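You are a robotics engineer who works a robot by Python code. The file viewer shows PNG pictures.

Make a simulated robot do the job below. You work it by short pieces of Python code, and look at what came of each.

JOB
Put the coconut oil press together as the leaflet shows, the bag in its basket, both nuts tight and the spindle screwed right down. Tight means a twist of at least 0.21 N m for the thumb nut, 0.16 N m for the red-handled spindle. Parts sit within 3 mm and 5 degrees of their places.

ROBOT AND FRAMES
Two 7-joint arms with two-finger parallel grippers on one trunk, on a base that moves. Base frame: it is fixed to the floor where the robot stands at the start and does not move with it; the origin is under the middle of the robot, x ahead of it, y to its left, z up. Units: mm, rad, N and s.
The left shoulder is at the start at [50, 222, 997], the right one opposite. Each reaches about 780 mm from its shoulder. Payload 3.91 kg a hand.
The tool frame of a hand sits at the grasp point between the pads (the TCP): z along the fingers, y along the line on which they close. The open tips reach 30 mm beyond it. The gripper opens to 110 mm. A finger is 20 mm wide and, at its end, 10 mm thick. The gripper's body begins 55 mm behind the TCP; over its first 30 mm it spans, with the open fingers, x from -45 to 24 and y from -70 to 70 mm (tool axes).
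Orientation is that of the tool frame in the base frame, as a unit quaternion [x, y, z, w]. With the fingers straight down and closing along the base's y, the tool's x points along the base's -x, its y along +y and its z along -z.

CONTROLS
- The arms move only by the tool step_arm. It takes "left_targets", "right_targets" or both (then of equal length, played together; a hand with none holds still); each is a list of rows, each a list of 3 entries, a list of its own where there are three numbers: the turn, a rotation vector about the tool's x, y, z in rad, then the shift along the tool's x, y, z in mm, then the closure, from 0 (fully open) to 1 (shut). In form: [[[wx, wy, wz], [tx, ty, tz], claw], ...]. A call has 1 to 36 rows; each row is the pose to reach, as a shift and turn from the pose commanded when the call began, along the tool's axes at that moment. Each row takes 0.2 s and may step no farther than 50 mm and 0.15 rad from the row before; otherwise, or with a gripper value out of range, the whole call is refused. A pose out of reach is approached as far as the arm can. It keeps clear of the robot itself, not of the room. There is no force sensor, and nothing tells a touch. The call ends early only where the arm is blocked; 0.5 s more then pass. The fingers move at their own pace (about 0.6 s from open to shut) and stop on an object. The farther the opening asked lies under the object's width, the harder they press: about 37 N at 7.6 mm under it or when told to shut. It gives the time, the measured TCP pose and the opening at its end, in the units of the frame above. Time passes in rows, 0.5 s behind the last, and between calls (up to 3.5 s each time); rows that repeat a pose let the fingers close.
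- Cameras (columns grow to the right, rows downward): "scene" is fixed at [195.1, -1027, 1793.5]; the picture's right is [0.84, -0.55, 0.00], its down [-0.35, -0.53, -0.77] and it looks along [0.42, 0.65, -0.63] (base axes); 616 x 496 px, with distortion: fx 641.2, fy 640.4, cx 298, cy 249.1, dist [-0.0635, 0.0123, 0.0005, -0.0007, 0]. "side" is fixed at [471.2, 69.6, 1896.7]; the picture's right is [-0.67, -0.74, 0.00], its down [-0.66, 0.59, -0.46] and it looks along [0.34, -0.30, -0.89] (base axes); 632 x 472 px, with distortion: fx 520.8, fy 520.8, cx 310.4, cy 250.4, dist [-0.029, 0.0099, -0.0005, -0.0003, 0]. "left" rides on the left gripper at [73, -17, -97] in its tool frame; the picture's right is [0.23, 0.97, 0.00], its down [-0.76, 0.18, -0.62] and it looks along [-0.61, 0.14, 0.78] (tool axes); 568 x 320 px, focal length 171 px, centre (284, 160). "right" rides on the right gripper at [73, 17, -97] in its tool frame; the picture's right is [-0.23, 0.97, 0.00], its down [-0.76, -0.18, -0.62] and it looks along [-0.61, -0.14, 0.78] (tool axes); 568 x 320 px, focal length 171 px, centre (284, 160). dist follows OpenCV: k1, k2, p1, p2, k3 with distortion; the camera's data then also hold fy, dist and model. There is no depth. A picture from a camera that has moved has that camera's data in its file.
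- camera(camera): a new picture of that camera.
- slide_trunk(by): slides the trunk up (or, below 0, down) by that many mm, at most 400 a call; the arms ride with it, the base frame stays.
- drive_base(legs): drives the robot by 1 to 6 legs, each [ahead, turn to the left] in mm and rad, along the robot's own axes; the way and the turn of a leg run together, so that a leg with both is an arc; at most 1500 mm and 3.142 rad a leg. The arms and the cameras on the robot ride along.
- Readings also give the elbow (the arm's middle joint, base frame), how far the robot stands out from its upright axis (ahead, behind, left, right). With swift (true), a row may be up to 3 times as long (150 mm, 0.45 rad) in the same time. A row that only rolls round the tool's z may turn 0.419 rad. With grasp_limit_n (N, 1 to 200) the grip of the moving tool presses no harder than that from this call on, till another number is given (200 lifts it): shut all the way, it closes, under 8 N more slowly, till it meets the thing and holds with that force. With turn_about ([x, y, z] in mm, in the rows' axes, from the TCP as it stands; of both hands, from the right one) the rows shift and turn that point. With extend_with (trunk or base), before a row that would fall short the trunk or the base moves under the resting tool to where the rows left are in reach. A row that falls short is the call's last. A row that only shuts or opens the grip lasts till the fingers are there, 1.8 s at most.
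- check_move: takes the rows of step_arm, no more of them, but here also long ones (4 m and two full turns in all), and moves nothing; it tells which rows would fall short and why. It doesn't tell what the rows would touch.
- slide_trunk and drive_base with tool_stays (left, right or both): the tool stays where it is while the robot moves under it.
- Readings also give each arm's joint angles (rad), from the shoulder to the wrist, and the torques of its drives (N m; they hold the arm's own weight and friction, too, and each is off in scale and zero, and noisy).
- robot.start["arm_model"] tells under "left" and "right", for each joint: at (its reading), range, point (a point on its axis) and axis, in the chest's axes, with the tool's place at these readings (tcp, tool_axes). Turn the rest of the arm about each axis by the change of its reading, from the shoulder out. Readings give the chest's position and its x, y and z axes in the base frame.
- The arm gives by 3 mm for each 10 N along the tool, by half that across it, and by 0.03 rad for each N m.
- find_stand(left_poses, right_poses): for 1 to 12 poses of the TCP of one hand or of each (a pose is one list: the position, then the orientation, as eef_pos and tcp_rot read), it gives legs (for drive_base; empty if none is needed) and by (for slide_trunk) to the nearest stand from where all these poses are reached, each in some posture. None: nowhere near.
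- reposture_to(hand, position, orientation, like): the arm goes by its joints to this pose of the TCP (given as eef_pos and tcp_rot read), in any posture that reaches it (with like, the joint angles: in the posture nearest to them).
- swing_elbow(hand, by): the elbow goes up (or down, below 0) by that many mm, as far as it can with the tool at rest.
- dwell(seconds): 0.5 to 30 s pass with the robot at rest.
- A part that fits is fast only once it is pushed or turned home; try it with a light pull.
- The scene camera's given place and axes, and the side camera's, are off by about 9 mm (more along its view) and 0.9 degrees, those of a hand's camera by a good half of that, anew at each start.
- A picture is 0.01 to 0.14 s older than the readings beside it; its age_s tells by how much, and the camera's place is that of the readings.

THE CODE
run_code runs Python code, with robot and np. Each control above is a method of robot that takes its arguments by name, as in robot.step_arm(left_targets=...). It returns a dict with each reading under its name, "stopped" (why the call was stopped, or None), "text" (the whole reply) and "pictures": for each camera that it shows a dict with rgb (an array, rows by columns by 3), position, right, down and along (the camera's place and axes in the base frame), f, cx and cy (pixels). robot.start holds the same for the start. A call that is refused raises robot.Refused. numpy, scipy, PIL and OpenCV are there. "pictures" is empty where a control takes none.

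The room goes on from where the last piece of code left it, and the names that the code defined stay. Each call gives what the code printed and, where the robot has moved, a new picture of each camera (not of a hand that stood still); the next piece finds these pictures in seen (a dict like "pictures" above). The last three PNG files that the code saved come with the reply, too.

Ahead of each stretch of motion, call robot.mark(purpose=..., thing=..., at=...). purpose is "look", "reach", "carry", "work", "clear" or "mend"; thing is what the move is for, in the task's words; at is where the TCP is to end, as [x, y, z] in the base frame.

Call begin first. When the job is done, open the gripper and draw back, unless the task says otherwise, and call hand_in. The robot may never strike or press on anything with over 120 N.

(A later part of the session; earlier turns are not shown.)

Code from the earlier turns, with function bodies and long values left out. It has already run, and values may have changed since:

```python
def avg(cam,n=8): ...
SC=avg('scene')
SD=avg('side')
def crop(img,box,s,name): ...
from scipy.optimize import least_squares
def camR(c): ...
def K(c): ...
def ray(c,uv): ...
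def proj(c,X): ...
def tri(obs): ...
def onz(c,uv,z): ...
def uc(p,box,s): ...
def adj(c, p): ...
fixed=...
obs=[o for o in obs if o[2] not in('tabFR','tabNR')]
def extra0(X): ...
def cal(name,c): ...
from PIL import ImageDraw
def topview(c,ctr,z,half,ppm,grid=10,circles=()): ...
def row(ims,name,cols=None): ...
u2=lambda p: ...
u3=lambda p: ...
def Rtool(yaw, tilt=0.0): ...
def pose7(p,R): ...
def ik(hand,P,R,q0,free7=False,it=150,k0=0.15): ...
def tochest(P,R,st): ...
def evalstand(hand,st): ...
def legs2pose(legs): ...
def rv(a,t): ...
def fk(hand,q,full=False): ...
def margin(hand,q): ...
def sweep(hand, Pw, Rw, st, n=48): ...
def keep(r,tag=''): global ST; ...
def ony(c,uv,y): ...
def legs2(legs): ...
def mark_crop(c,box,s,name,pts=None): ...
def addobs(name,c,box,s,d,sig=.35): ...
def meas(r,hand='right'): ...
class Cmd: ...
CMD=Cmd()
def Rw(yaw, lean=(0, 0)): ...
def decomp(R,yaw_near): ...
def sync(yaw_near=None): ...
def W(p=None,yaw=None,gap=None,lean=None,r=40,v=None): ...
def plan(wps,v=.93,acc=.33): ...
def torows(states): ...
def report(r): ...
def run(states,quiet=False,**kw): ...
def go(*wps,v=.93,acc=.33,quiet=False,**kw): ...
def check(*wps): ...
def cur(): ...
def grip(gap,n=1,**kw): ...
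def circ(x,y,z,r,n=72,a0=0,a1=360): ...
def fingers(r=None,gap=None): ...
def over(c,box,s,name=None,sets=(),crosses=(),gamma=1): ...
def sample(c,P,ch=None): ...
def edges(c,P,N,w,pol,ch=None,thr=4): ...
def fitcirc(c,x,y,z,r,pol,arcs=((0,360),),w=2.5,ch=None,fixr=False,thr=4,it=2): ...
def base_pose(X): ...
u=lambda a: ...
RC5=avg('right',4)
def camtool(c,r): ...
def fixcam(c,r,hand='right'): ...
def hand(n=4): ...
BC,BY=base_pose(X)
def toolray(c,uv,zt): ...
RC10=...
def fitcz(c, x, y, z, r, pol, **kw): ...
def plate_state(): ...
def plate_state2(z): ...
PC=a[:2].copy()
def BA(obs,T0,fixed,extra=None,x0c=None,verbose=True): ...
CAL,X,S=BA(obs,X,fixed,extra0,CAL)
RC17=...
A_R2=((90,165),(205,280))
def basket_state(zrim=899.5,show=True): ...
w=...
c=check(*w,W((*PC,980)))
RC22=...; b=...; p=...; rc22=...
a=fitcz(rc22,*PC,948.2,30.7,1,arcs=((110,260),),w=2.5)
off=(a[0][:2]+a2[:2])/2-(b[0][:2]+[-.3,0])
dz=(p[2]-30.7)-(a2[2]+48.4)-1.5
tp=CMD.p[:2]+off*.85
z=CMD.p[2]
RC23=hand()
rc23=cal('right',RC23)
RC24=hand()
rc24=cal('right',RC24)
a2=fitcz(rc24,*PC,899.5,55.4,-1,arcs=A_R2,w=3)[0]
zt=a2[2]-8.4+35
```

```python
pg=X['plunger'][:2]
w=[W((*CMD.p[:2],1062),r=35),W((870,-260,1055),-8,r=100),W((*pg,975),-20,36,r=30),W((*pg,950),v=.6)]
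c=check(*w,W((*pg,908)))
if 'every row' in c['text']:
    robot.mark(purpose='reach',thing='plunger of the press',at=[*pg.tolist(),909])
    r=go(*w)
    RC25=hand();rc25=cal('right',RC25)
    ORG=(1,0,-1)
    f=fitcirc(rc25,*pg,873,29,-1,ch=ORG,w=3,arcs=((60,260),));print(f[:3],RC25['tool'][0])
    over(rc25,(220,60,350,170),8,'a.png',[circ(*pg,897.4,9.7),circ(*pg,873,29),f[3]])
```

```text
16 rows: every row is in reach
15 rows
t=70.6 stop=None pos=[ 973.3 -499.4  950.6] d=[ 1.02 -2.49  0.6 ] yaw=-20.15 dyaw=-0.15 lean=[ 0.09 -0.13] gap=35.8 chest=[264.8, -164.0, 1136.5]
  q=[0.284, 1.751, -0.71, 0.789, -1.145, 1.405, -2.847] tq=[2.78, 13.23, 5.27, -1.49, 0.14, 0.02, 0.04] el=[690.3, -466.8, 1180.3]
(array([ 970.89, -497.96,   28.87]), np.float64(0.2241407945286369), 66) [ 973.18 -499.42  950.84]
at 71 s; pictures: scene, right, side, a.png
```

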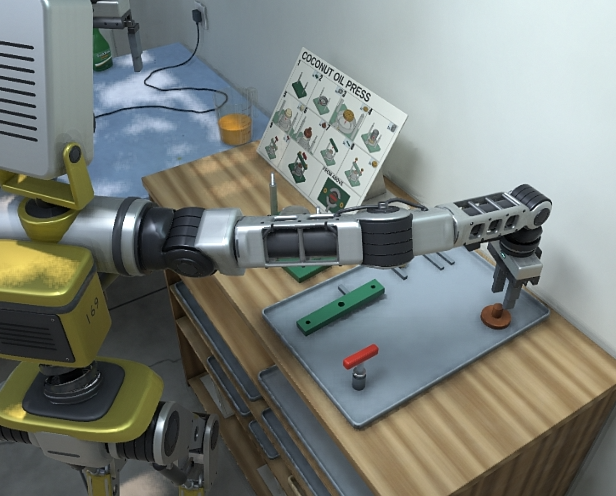

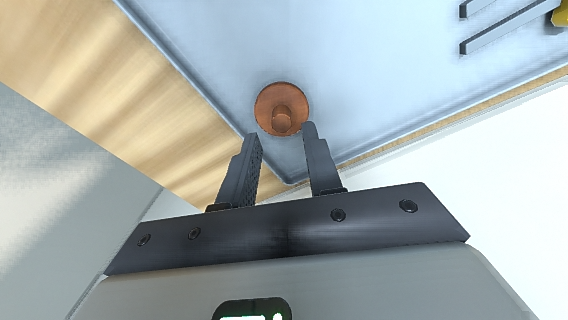

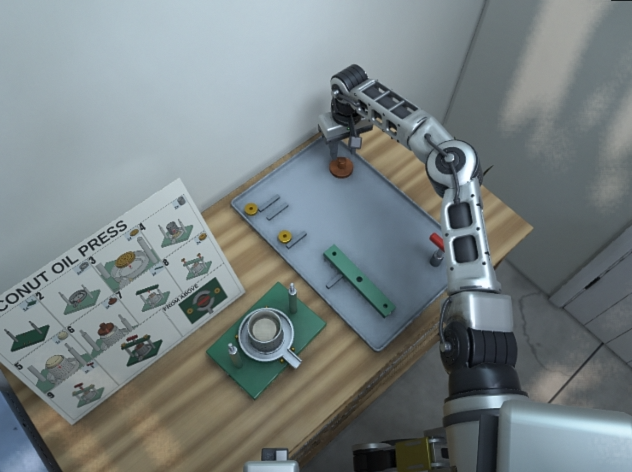

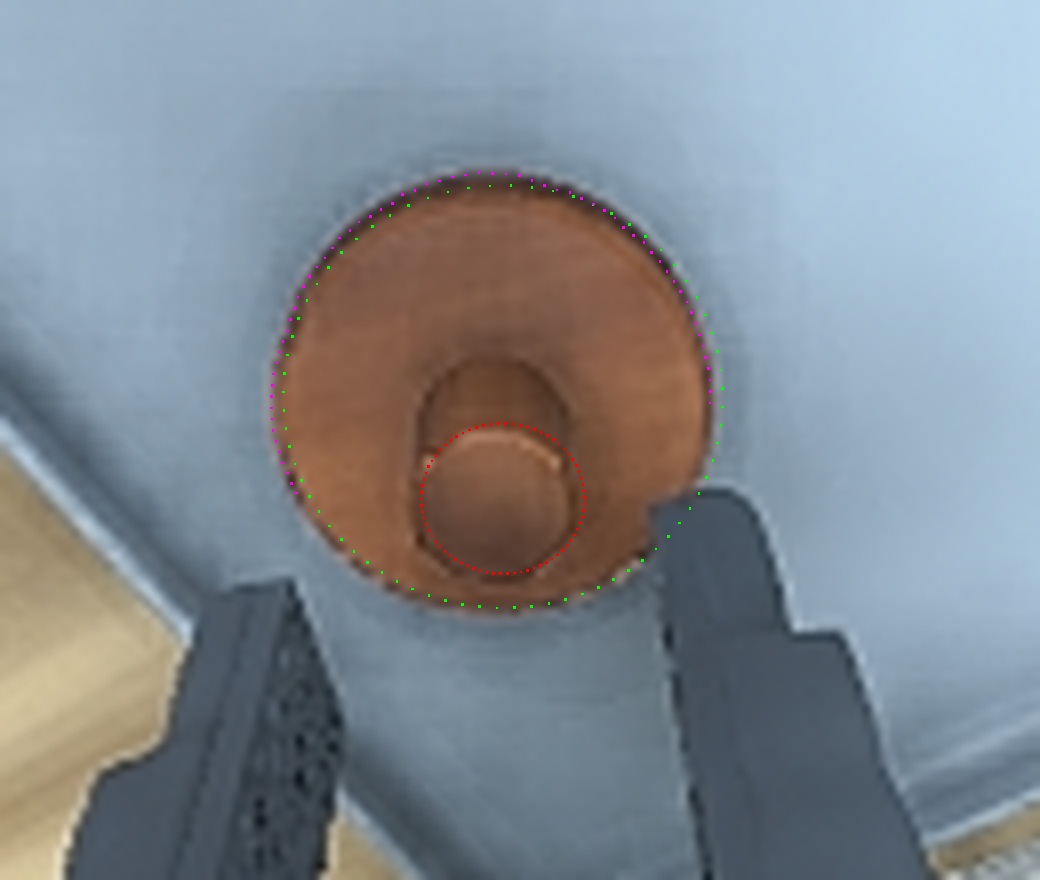

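```python
tp=CMD.p[:2]+[-.6,.6]
st=plan([W((*tp,908.5),gap=30,v=.4)]);s=st[-1].copy();s[6]=0
r=run(np.vstack([st,st[-1],s]),grasp_limit_n=20)
RC26=hand();rc26=cal('right',RC26);p,R=RC26['tool']
over(rc26,(220,80,350,190),8,'a.png',[circ(*p[:2],897.4,9.7),circ(*p[:2],873,29),circ(*p[:2],864,29)])
```

```text
6 rows
t=72.8 stop=None pos=[ 972.6 -497.3  910. ] d=[ 0.92 -0.99  1.5 ] yaw=-20.15 dyaw=-0.15 lean=[ 0.09 -0.13] gap=18.6 chest=[264.9, -164.1, 1136.5]
  q=[0.279, 1.696, -0.778, 0.787, -1.122, 1.316, -2.847] tq=[2.55, 12.86, 5.7, -1.78, -0.06, 0.18, -0.01] el=[691.7, -464.2, 1162.3]
at 73 s; pictures: scene, right, side, a.png
```

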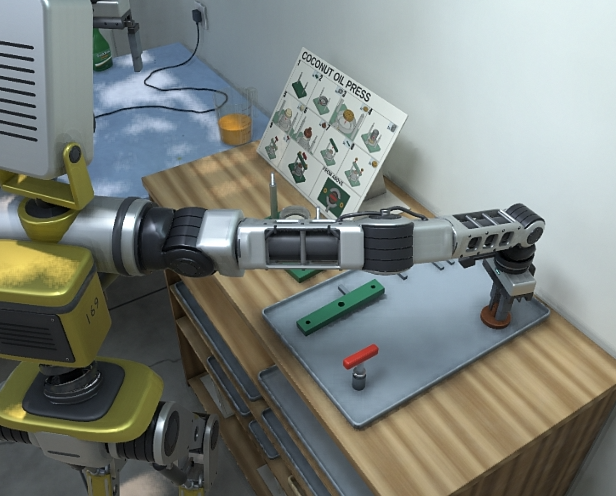

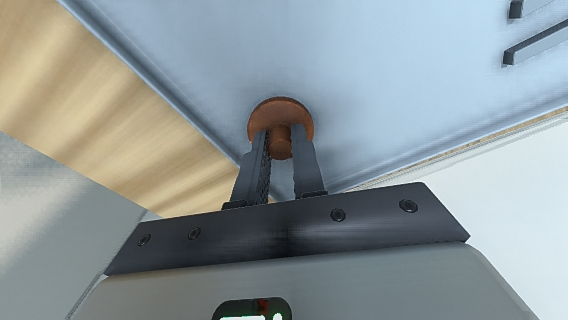

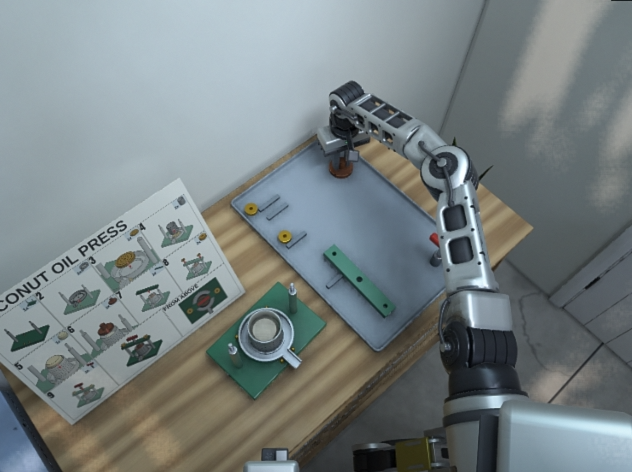

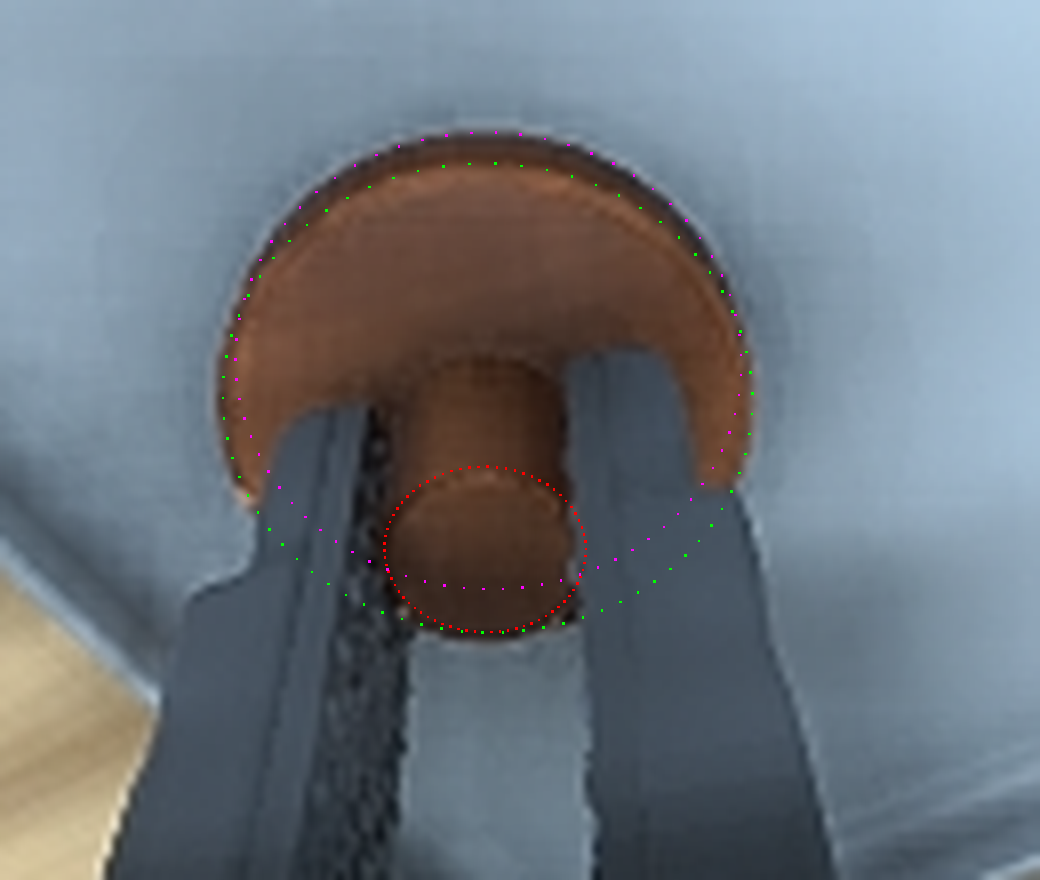

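```python
w=[W((*CMD.p[:2],965),r=35),W((870,-240,1025),-3,r=80),W((835,-105,1035),BY,r=50),W((*PC,1030),BY,r=20),W((PC[0]-.5,PC[1]+.5,1001),v=.25)]
c=check(*w,W((*PC,973)))
def plunger_state():
    C=hand();c=cal('right',C);p,R=C['tool']
    a=fitcz(c,*PC,948.5,30.7,1,arcs=((120,250),),w=2.5);a2=fitcz(c,*PC,899.8,55.4,-1,arcs=A_R2,w=3)[0]
    bot=p+R@[-.3,0,46];print('basket',a[:3],'pan',a2,'plunger bottom',bot)
    over(c,(200,50,370,190),7,'a.png',[a[3],circ(*bot[:2],bot[2]+10,29.3),circ(*a2[:2],a2[2]+48.6,30.7)]);return C,a[0],a2,bot
if 'every row' in c['text']:
    robot.mark(purpose='carry',thing='plunger of the press',at=[*PC.tolist(),973])
    r=go(*w,v=.85,acc=.25)
    RC27,a,a2,bot=plunger_state()
```

```text
17 rows: every row is in reach
17 rows
t=76.8 stop=None pos=[ 767.9  -91.6 1000.9] d=[ 2.56 -0.59 -0.1 ] yaw=5.27 dyaw=-0.11 lean=[-0.01  0.23] gap=18.9 chest=[264.9, -164.1, 1136.2]
  q=[-0.421, 2.295, 0.237, 1.97, -1.019, 1.103, -1.873] tq=[8.96, 5.31, 6.87, -1.95, 0.19, 0.13, 0.02] el=[694.6, -342.2, 1308.3]
basket (array([765.59, -90.97, 949.98]), np.float64(0.11939622702822561), 43) pan [766.52 -91.09 900.57] plunger bottom [768.1  -91.59 955.15]
at 77 s; pictures: scene, right, side, a.png
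```

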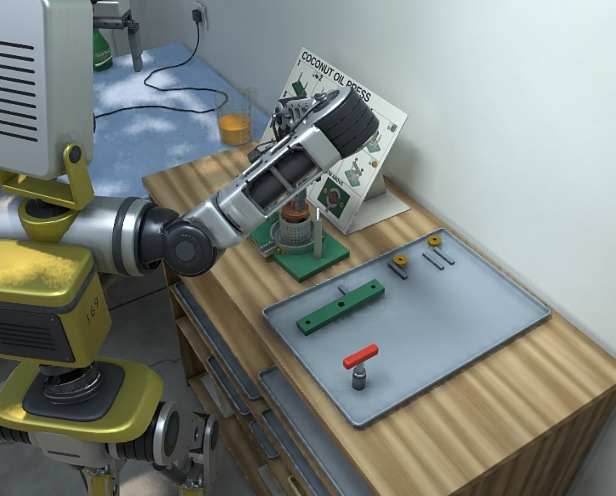

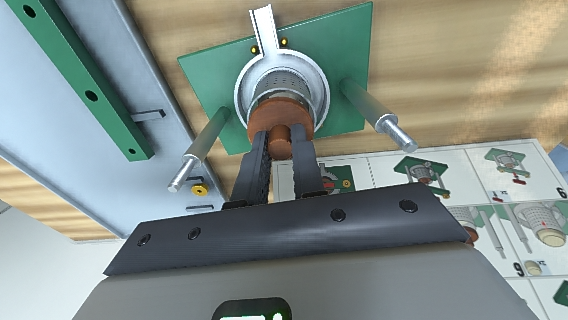

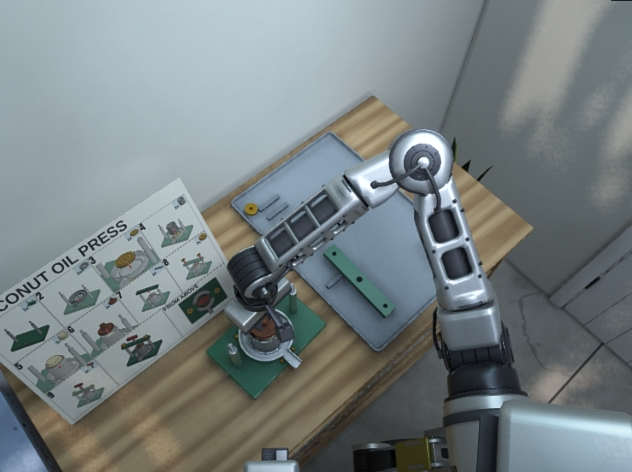

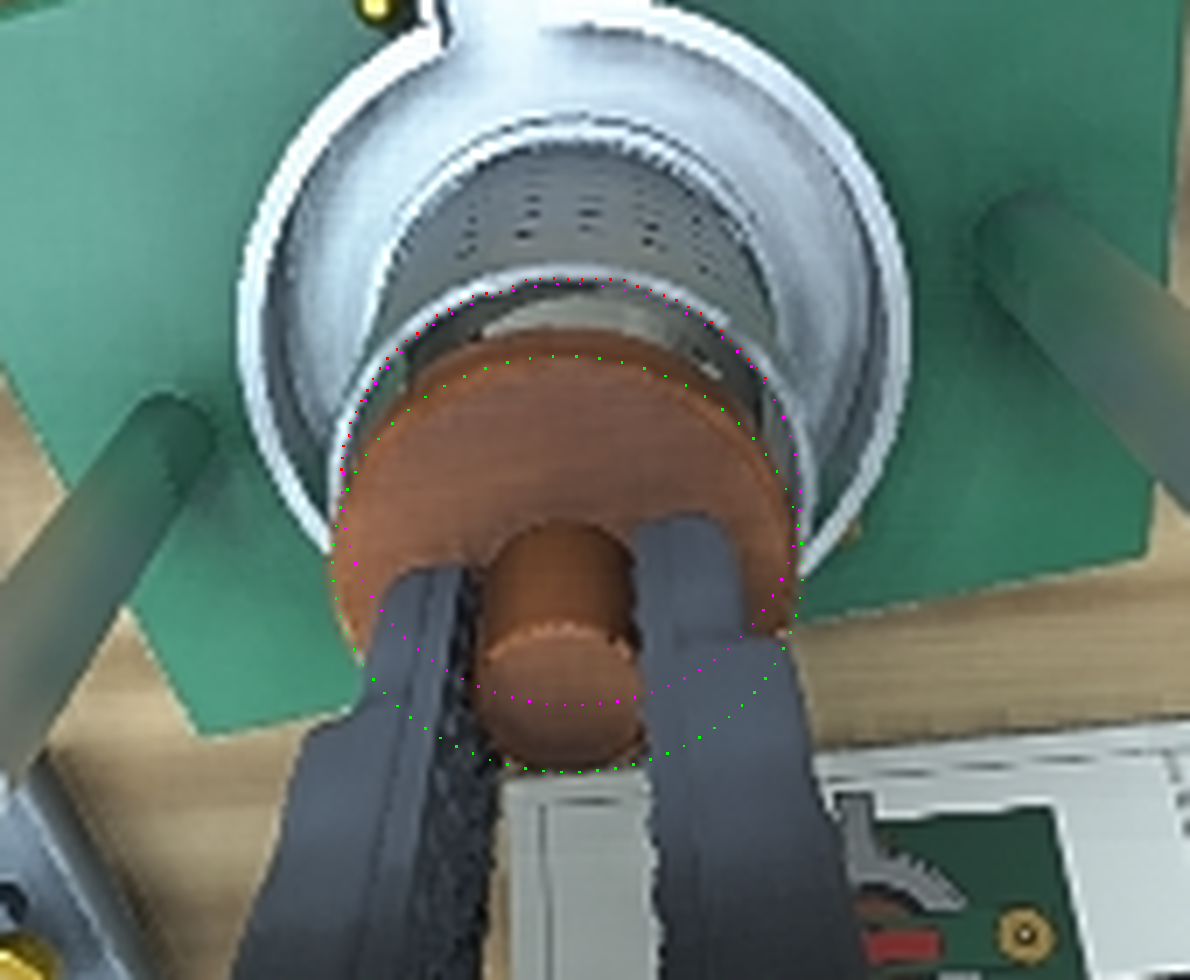

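```python
tp=CMD.p[:2]+[-1.8,.5];z=CMD.p[2]
r=go(W((*tp,z-2),r=1,v=.07),W((*tp,z-9),v=.1),acc=.1)
RC28,a,a2,bot=plunger_state()
```

```text
3 rows
t=77.9 stop=None pos=[765.4 -91.4 991.4] d=[ 1.86 -0.89 -0.6 ] yaw=5.27 dyaw=-0.11 lean=[-0.01  0.23] gap=18.9 chest=[264.9, -164.0, 1136.2]
  q=[-0.438, 2.295, 0.234, 1.981, -1.035, 1.079, -1.861] tq=[8.03, 5.08, 6.3, -2.27, -0.05, 0.01, -0.05] el=[697.1, -340.3, 1308.9]
basket (array([764.48, -90.88, 949.17]), np.float64(0.10121899324827055), 43) pan [765.81 -91.14 898.58] plunger bottom [765.6  -91.37 945.69]
at 78 s; pictures: scene, right, side, a.png
```

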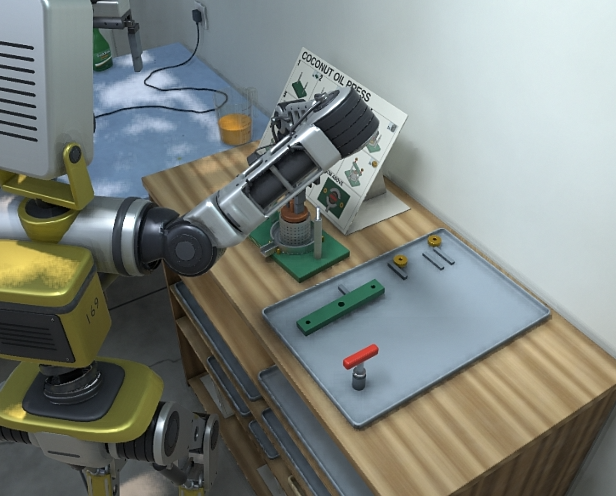

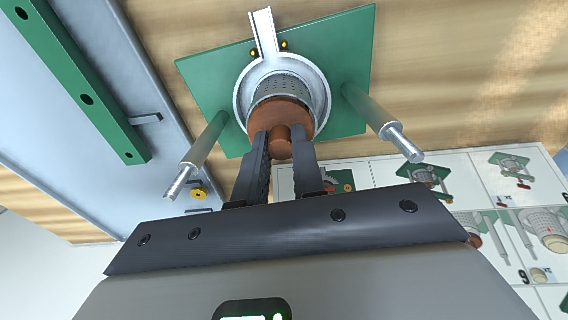

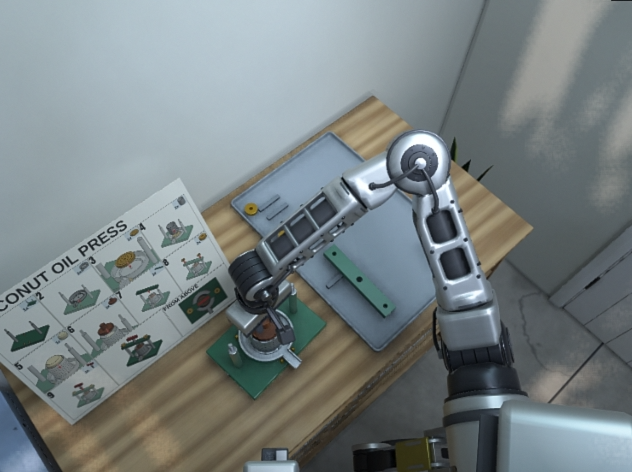

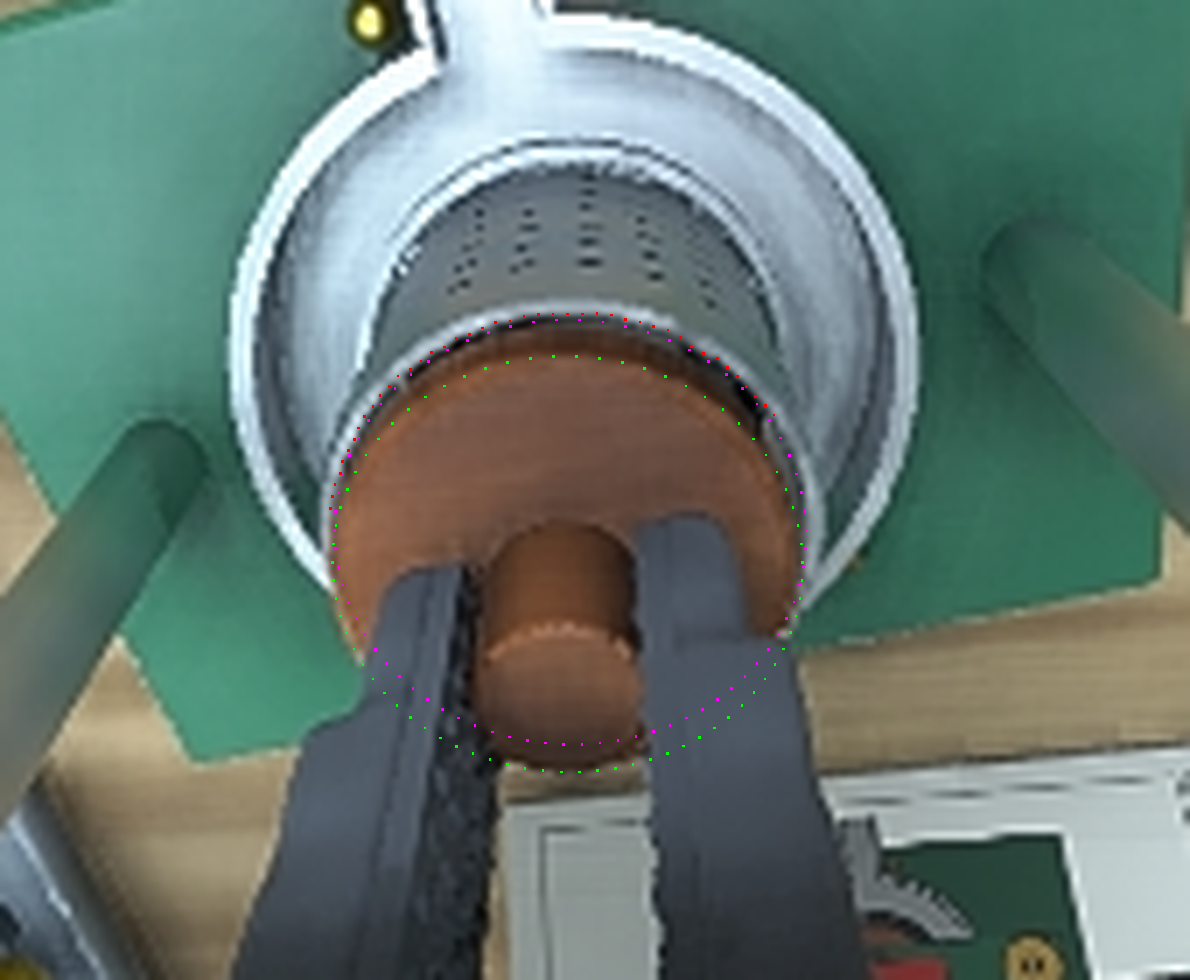

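```python
r=go(W((CMD.p[0]-.2,CMD.p[1]+.2,CMD.p[2]-20.3),v=.14),acc=.1)
RC29,a,a2,bot=plunger_state()
```

```text
4 rows
t=78.9 stop=None pos=[764.8 -90.3 973.8] d=[1.46 0.01 2.1 ] yaw=5.27 dyaw=-0.11 lean=[-0.01  0.23] gap=18.9 chest=[264.9, -164.0, 1136.2]
  q=[-0.49, 2.297, 0.229, 1.988, -1.068, 1.025, -1.84] tq=[8.78, 4.78, 6.27, -1.59, -0.04, 0.02, 0.07] el=[703.9, -335.4, 1304.5]
basket (array([764.19, -90.64, 949.7 ]), np.float64(0.07434565048532704), 43) pan [765.66 -90.85 901.08] plunger bottom [765.13 -90.3  927.81]
at 79 s; pictures: scene, right, side, a.png
```

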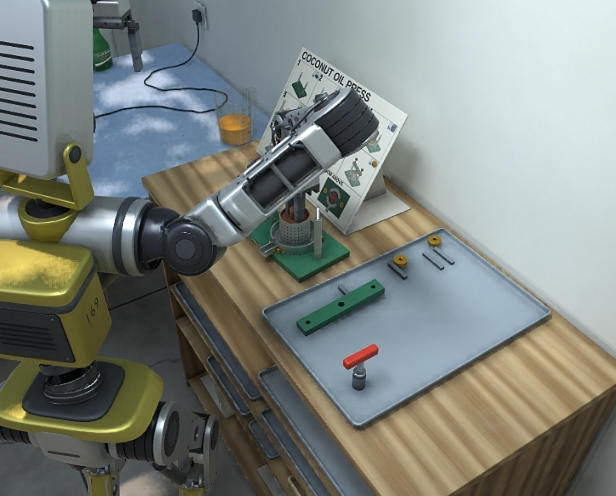

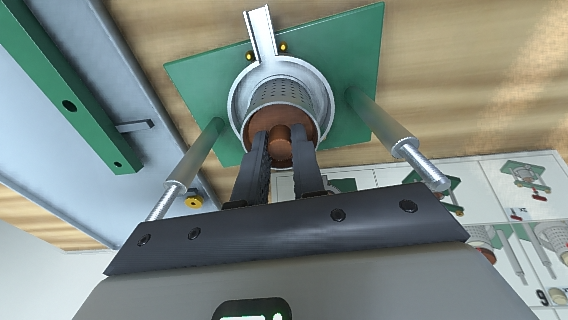

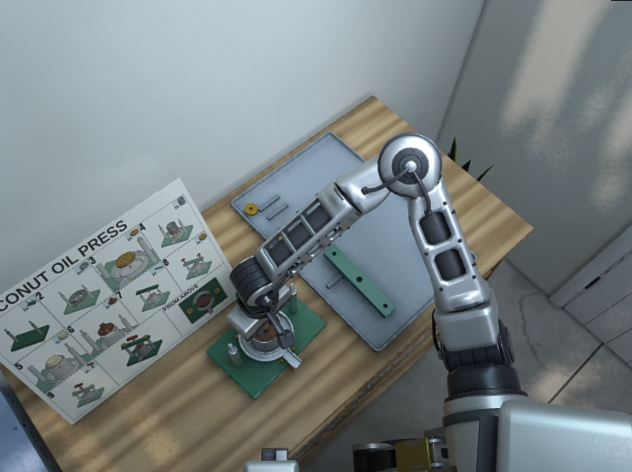

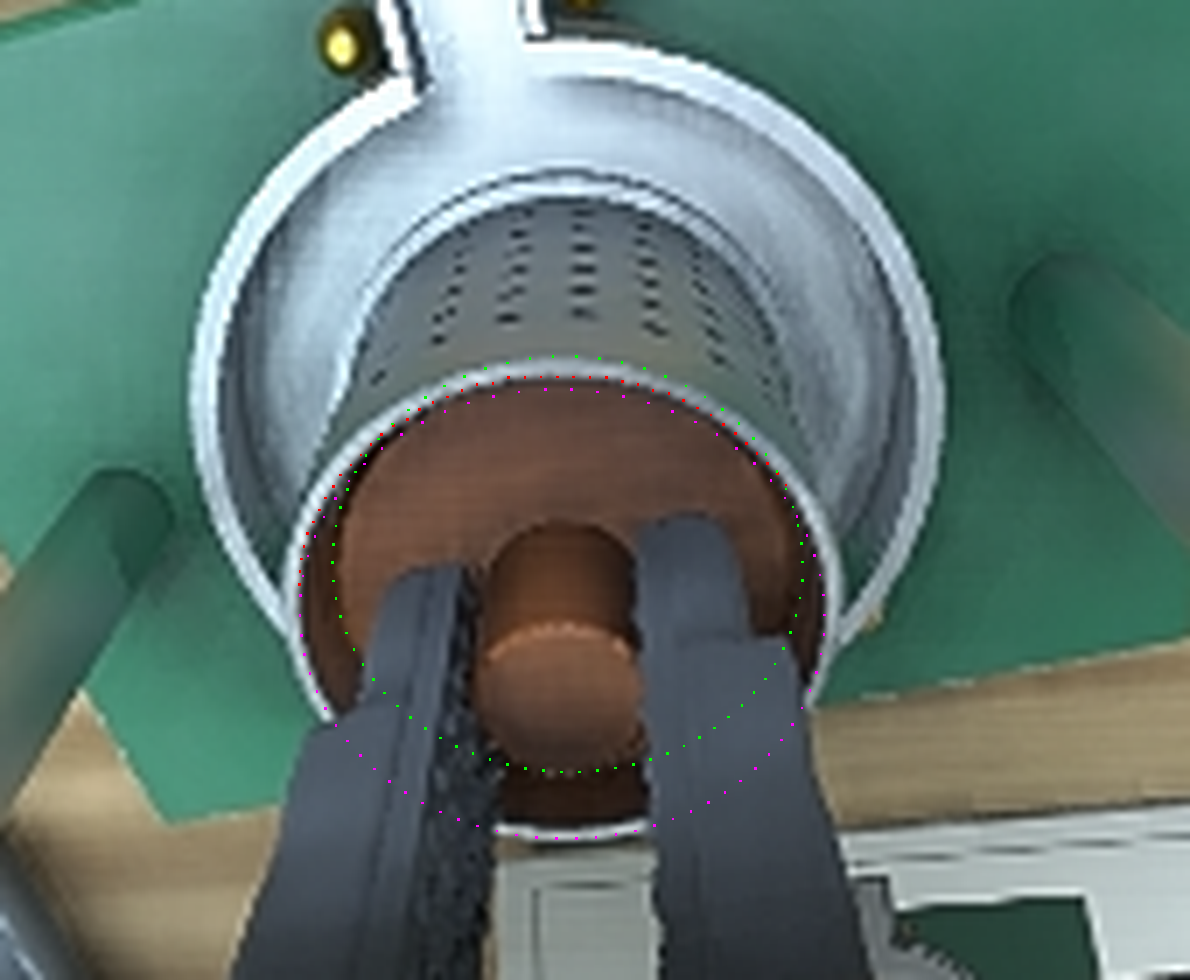

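```python
robot.mark(purpose='clear',thing='plunger of the press',at=[*PC.tolist(),1060])
r=grip(27)
RC30=hand()
ims=[];BOX={}
VIEWS={'5':RC5,'10':RC10,'17':RC17,'22':RC22,'27':RC27,'28':RC28}
for k,C in VIEWS.items():
    c=cal('right',C)
    for s in 'LR':
        P=X[f'post{s}top']
        uv=proj(c,[P+[0,0,-12]])[0];box=(int(uv[0])-25,int(uv[1])-25,int(uv[0])+25,int(uv[1])+25);BOX[k,s]=box
        im=over(c,box,9,None,[circ(*P[:2],1016,3.2,24),circ(*P[:2],986,7.8,36)]);ImageDraw.Draw(im).text((3,3),k+s,fill=(255,255,0));ims.append(im)
row(ims,'a.png',4)
row([over(cal('right',C),(220,90,340,180),6) for C in (RC29,RC30)],'b.png')
```

```text
1 rows
t=79.5 stop=None pos=[764.8 -90.3 973.8] d=[1.46 0.01 2.1 ] yaw=5.27 dyaw=-0.11 lean=[-0.01  0.23] gap=26.7 chest=[264.9, -164.1, 1136.2]
  q=[-0.49, 2.297, 0.229, 1.99, -1.068, 1.023, -1.84] tq=[8.44, 5.11, 6.41, -1.94, 0.06, 0.1, -0.01] el=[703.9, -335.4, 1304.5]
at 80 s; pictures: scene, right, side, a.png, b.png
```

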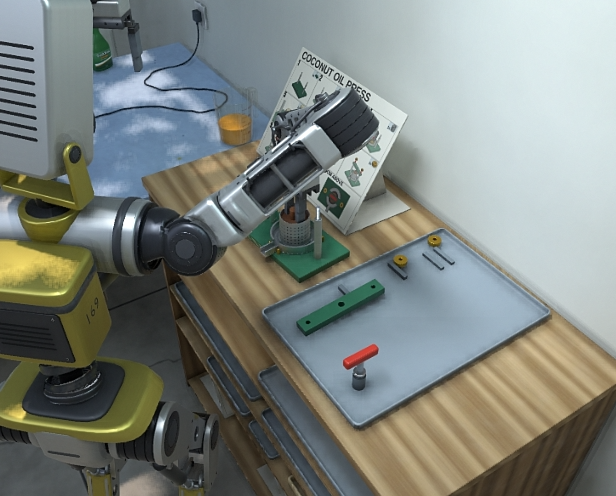

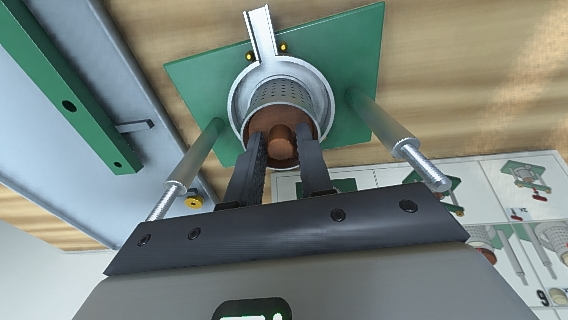

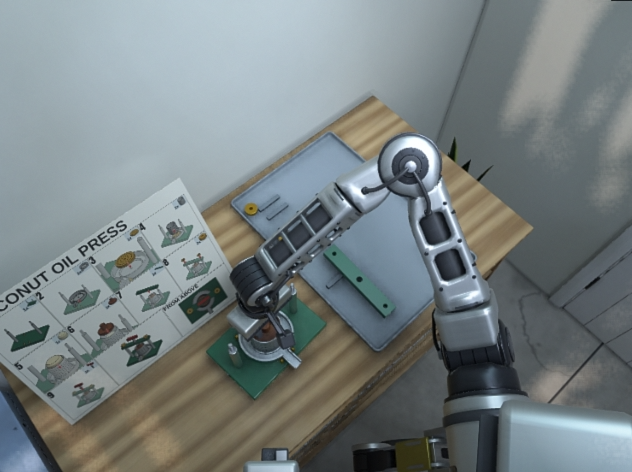

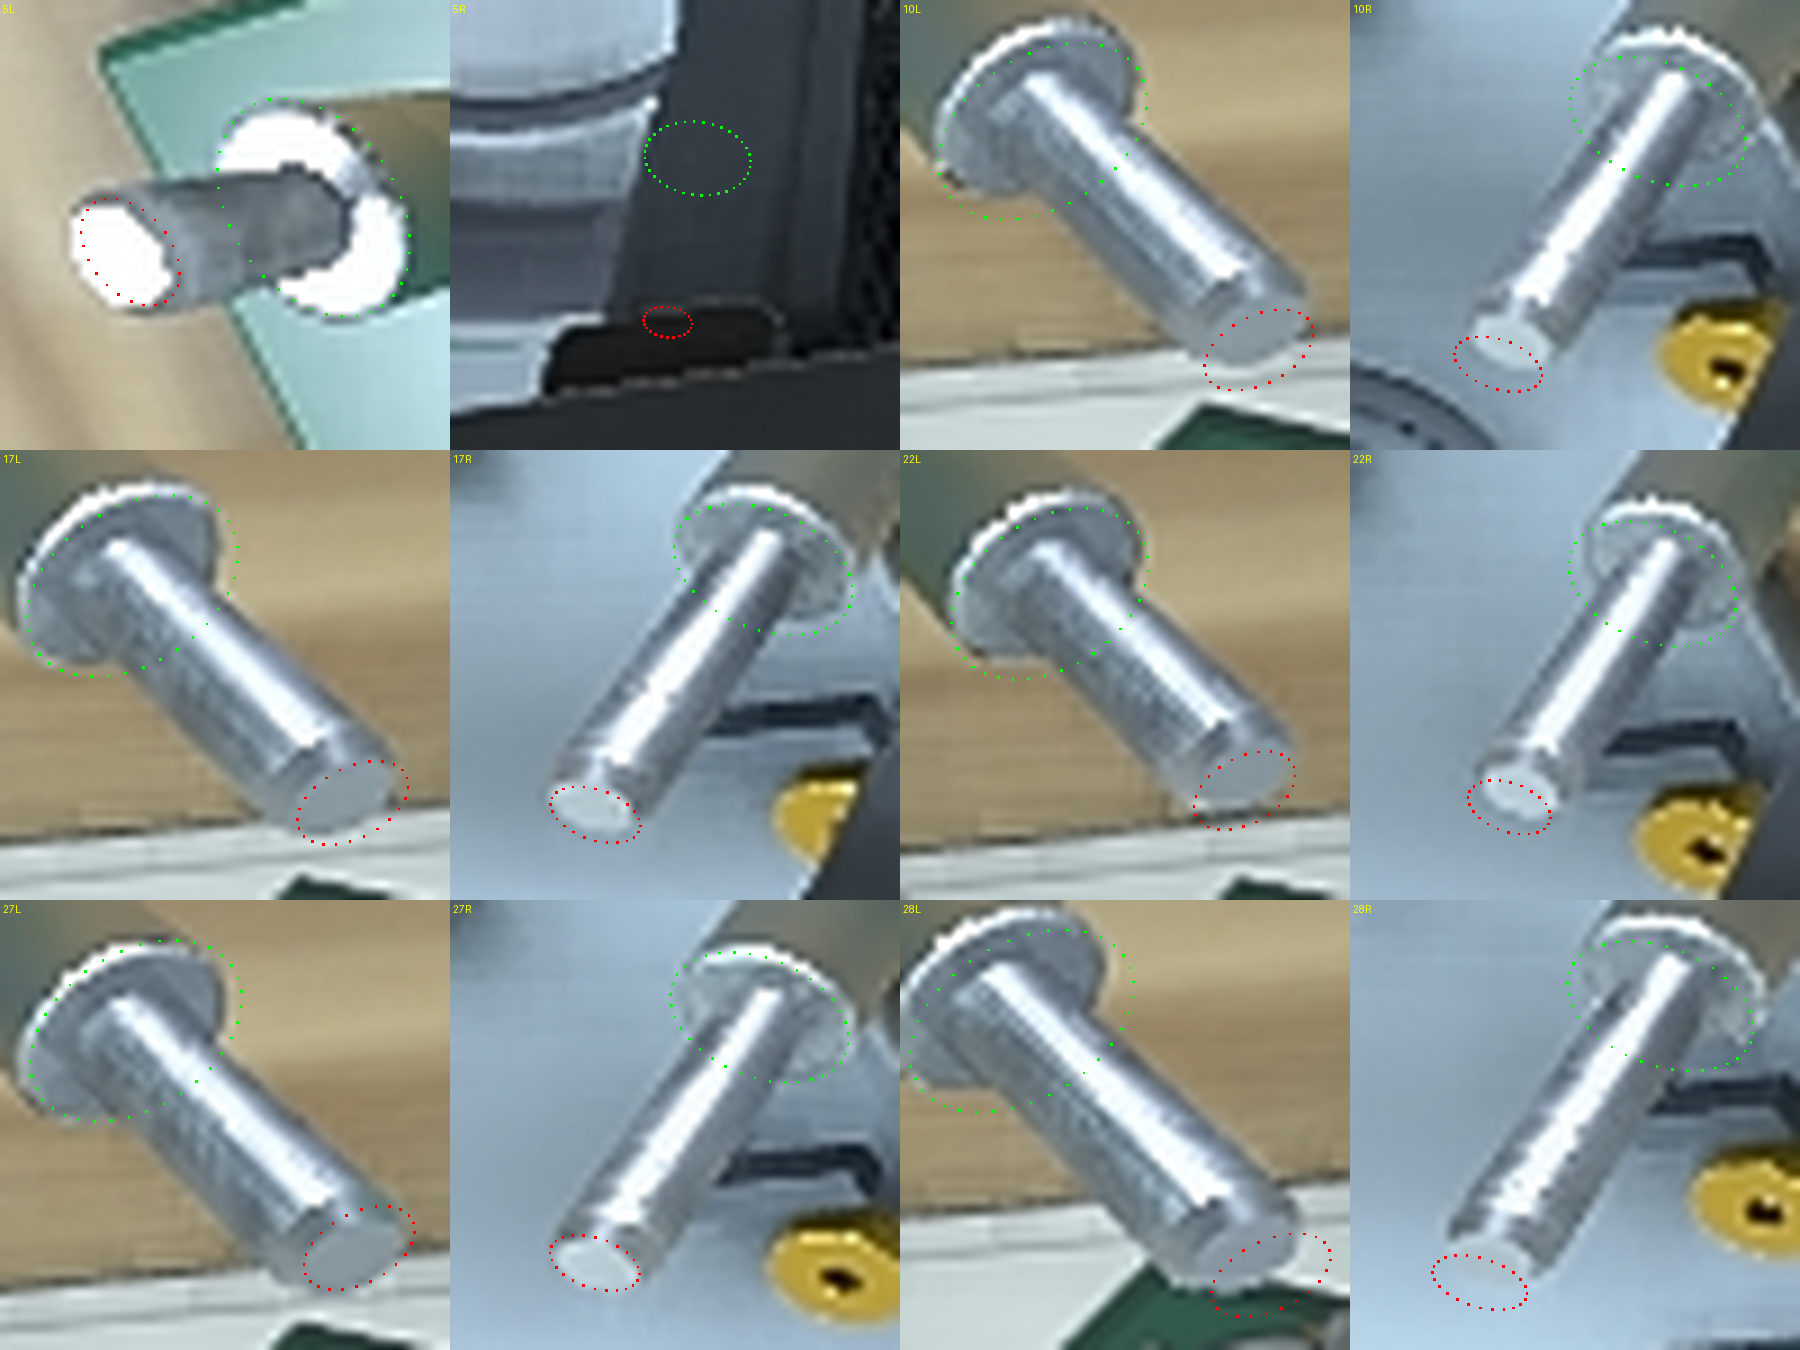

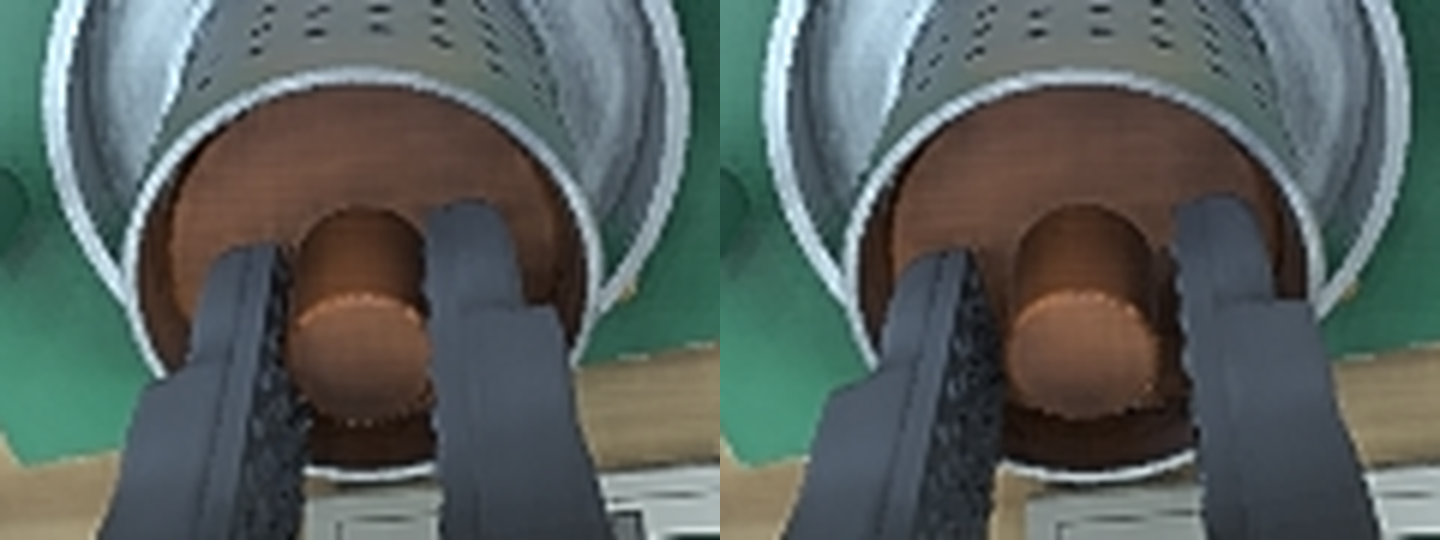

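```python
PK={('5','L'):((122,256),(312,210)),('10','L'):((356,332),(140,108)),('10','R'):((161,343),(328,100)),('17','L'):((338,345),(120,126)),('17','R'):((144,357),(315,107)),
('22','L'):((344,327),(147,124)),('22','R'):((169,341),(310,116)),('27','L'):((346,352),(122,135)),('27','R'):((146,364),(317,114)),('28','L'):((350,352),(103,100)),('28','R'):((139,359),(323,85))}
for (k,s),(t,sh) in PK.items():
    addobs('right',VIEWS[k],BOX[k,s][:2],9,{'stud'+s:t},.3);addobs('right',VIEWS[k],BOX[k,s][:2],9,{'sh'+s:sh},.5)
for s in 'LR':
    X['stud'+s]=np.r_[X[f'post{s}top'][:2],1016];X['sh'+s]=np.r_[X[f'post{s}top'][:2],986]
X['panc']=np.r_[PC,899.8]
for k in('17','22','27','28'):
    c=cal('right',VIEWS[k]);a2=fitcz(c,*PC,899.8,55.4,-1,arcs=A_R2,w=3)[0];obs.append(('right',VIEWS[k],'panc',tuple(proj(c,a2)[0]),.3))
    for pin in('pinFL','pinFR'):
        uv=proj(c,X[pin])[0];x0,y0=int(uv[0])-4,int(uv[1])-4;im=c['rgb'][y0:y0+10,x0:x0+10].astype(float);wv=np.clip(im[...,0]-im[...,2]-25,0,None)**1.0
        yy,xx=np.mgrid[:10,:10];obs.append(('right',VIEWS[k],pin,(x0+(wv*xx).sum()/wv.sum(),y0+(wv*yy).sum()/wv.sum()),.4))
obs=[o for o in obs if not(o[2] in('postLtop','postRtop') and False)]
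def extra1(X):
    r=extra0(X)
    for s in 'LR':
        r+=list((X['stud'+s]-X['sh'+s])[:2]/.1)+list((X['stud'+s]-X[f'post{s}base'])[:2]/.3)
    r+=[(X['studL'][2]-X['studR'][2])/.1,(X['shL'][2]-X['shR'][2])/.1,(X['panc'][2]-X['cFL'][2]-21.7)/1]
    return r
CAL,X,S=BA(obs,X,fixed,extra1,CAL);sc,sd=cal('scene',SC),cal('side',SD)
for k in('studL','studR','shL','shR','panc','barN','barC','barF','cFL','nut1','nut2'): print(k,X[k],S[k])
d=X['studL']-X['studR'];BY=np.degrees(np.arctan2(d[1],d[0]))-90;BC=(X['studL']+X['studR'])[:2]/2
print(np.linalg.norm(d),BY,BC,np.linalg.norm(X['barF']-X['barN']))
```

```text
right [ 0.18 -0.33  0.21] [ 2.35 -2.07  0.81] +- [0.08 0.07 0.07] [0.43 0.86 1.14]
views [[0.2, -0.8, 0.5], [0.3, 0.1, 0.2], [-0.1, 0.3, 0.7], [0.4, -0.6, 0.1], [0.4, 0.5, 0.2], [-0.4, 0.5, -0.3], [0.0, 0.7, -0.8], [0.8, 0.5, -0.5], [-0.3, -0.2, -0.4], [0.6, 0.4, -0.2], [-0.5, -1.1, 0.5], [0.2, -0.1, 0.0], [0.6, -0.2, 0.1], [0.0, -0.5, 0.5], [-0.4, -0.4, -0.6], [-0.4, -0.2, -0.2], [-0.3, 0.5, -0.3], [-0.0, -0.4, 0.2], [-1.0, 0.4, -0.7], [-0.1, 0.2, 0.7]]
studL [ 757.84  -12.61 1014.31] [0.49 0.49 1.35]
studR [ 772.56 -168.81 1014.31] [0.42 0.48 1.35]
shL [757.79 -12.52 983.13] [0.49 0.5  1.37]
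shR [ 772.55 -168.81  983.12] [0.43 0.48 1.37]
panc [765.77 -90.65 898.73] [0.63 0.45 1.73]
barN [ 651.16 -316.7   880.64] [0.44 0.56 1.33]
barC [ 728.87 -316.42  887.07] [0.45 0.53 1.35]
barF [ 806.18 -316.43  893.32] [0.41 0.49 1.33]
cFL [687.34   5.19 877.03] [0.56 0.56 1.41]
nut1 [ 916.59 -270.77  878.63] [0.46 0.5  1.36]
nut2 [1023.03 -259.81  877.97] [0.75 0.62 1.7 ]
156.89589364534405 5.381925024056727 [765.2  -90.71] 155.53349120290014
at 80 s; pictures: none, as the robot has not moved
```

```python
ax=X['barF']-X['barN'];ax/=np.linalg.norm(ax);tilt=np.degrees(np.arcsin(ax[2]));byaw=np.degrees(np.arctan2(ax[1],ax[0]));print(tilt,byaw)
nrm=np.array([-ax[2],0,ax[0]]);gb=X['barC']+17.5*nrm
w=[W((*CMD.p[:2],1062),r=30),W((745,-230,1065),3,40,r=70),W(gb+90*nrm,byaw,50,(0,-tilt),r=40),W(gb+45*nrm,v=.6)]
c=check(*w,W(gb,r=0),W(gb+[0,0,100]),W((*BC,1085),BY-90,None,(0,0)),W((*BC,1017)))
if 'every row' in c['text']:
    robot.mark(purpose='reach',thing='crossbar of the press',at=gb.tolist())
    r=go(*w)
    RC31=hand();rc31=cal('right',RC31)
    over(rc31,(200,0,380,200),6,'a.png',[],[X[k] for k in('barN','barC','barF')])
```

```text
4.674535137756633 0.09968594916079794
26 rows: every row is in reach
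11 rows
t=82.2 stop=None pos=[ 723.6 -318.8  950.1] d=[-0.17 -2.38  0.74] yaw=0.11 dyaw=0.02 lean=[ 0.12 -4.59] gap=49.8 chest=[265.6, -164.1, 1138.2]
  q=[0.745, 2.323, -1.148, 2.405, -1.435, 0.986, -2.112] tq=[-1.5, 6.16, 6.4, -0.71, 0.0, 0.1, 0.07] el=[556.4, -518.9, 1280.8]
at 82 s; pictures: scene, right, side, a.png
```

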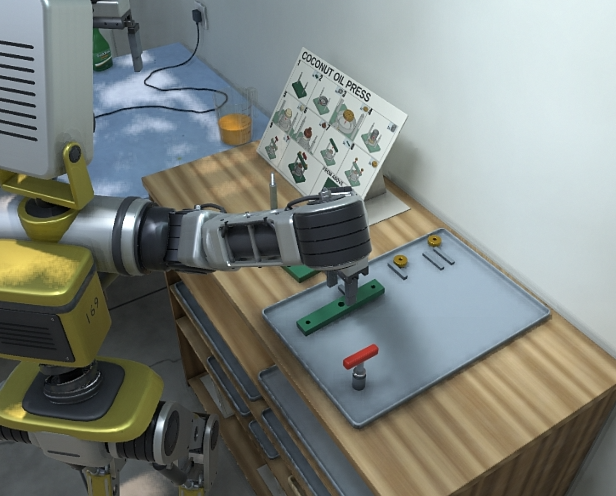

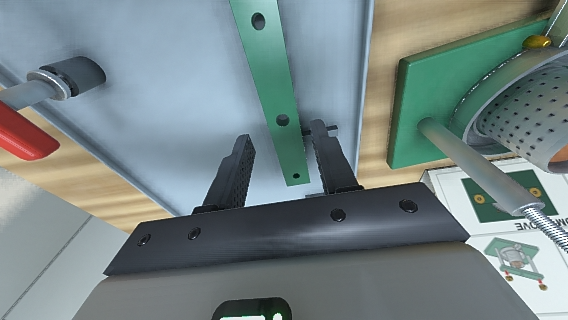

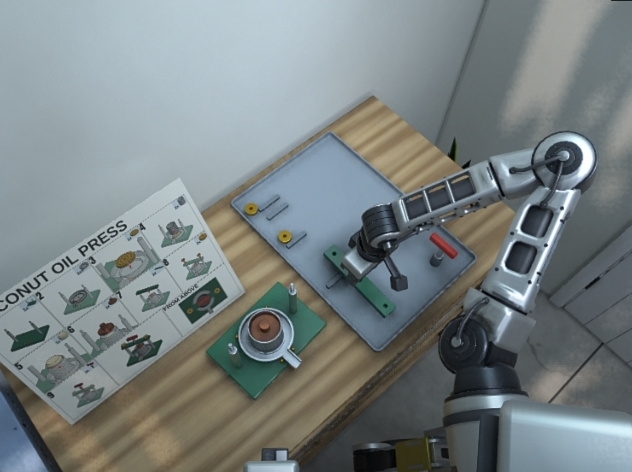

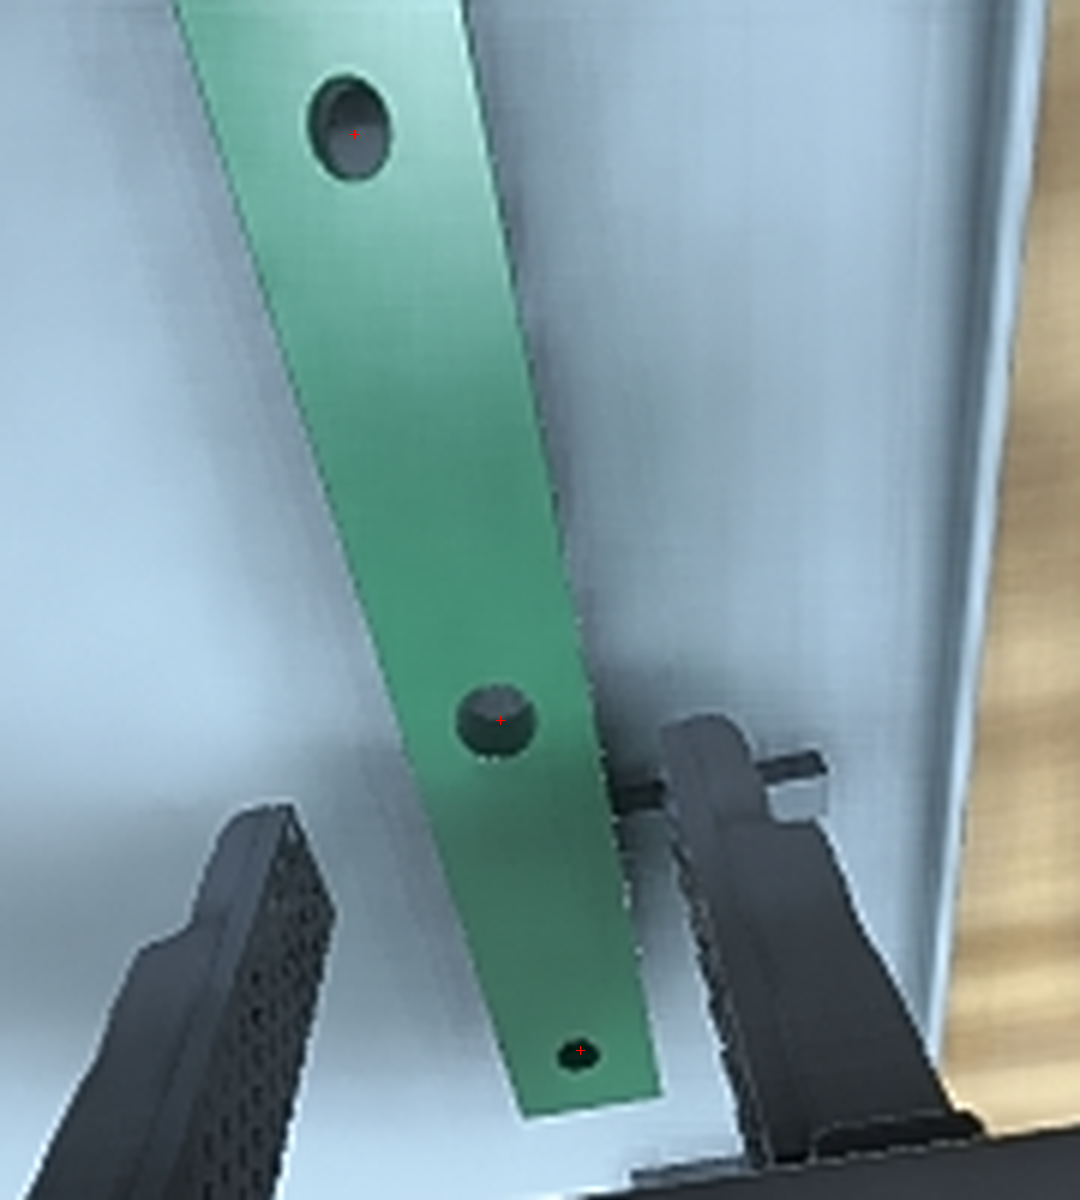

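```python
def holefit(c,P,r,w=1.8):
    f,e,n,E=fitcirc(c,*P,r,1,ch=(-.3,1,-.3),w=w,thr=2);return proj(c,[f[0],f[1],P[2]])[0],f,e
H={k:holefit(rc31,X[k],r) for k,r in(('barN',5),('barC',6.5),('barF',5))};print(H)
def barpose(c,uvs,L=156.):
    def f(v):
        a=np.array([np.cos(v[3])*np.cos(v[4]),np.sin(v[3])*np.cos(v[4]),np.sin(v[4])])
        return (proj(c,[v[:3]-a*L/2,v[:3],v[:3]+a*L/2])-uvs).ravel()
    s=least_squares(f,np.r_[X['barC'],0,.08]);return s.x[:3],np.degrees(s.x[3:]),s.fun
print(barpose(rc31,np.array([H[k][0] for k in('barN','barC','barF')])),RC31['tool'][0])
for k in H: obs.append(('right',RC31,k,tuple(H[k][0]),.2))
```

```text
{'barN': (array([257.79,  21.21]), array([ 650.63, -317.17,    5.01]), np.float64(0.05251772137174093)), 'barC': (array([282.19, 119.89]), array([ 728.99, -317.21,    6.84]), np.float64(0.08614062906847142)), 'barF': (array([295.89, 175.54]), array([ 807.71, -317.36,    4.55]), np.float64(0.16123636034798627))}
(array([ 728.31, -317.1 ,  888.29]), array([-0.04,  4.79]), array([ 0.01, -0.  , -0.03,  0.01,  0.02, -0.  ])) [ 723.74 -318.84  950.12]
at 82 s; pictures: none, as the robot has not moved
```

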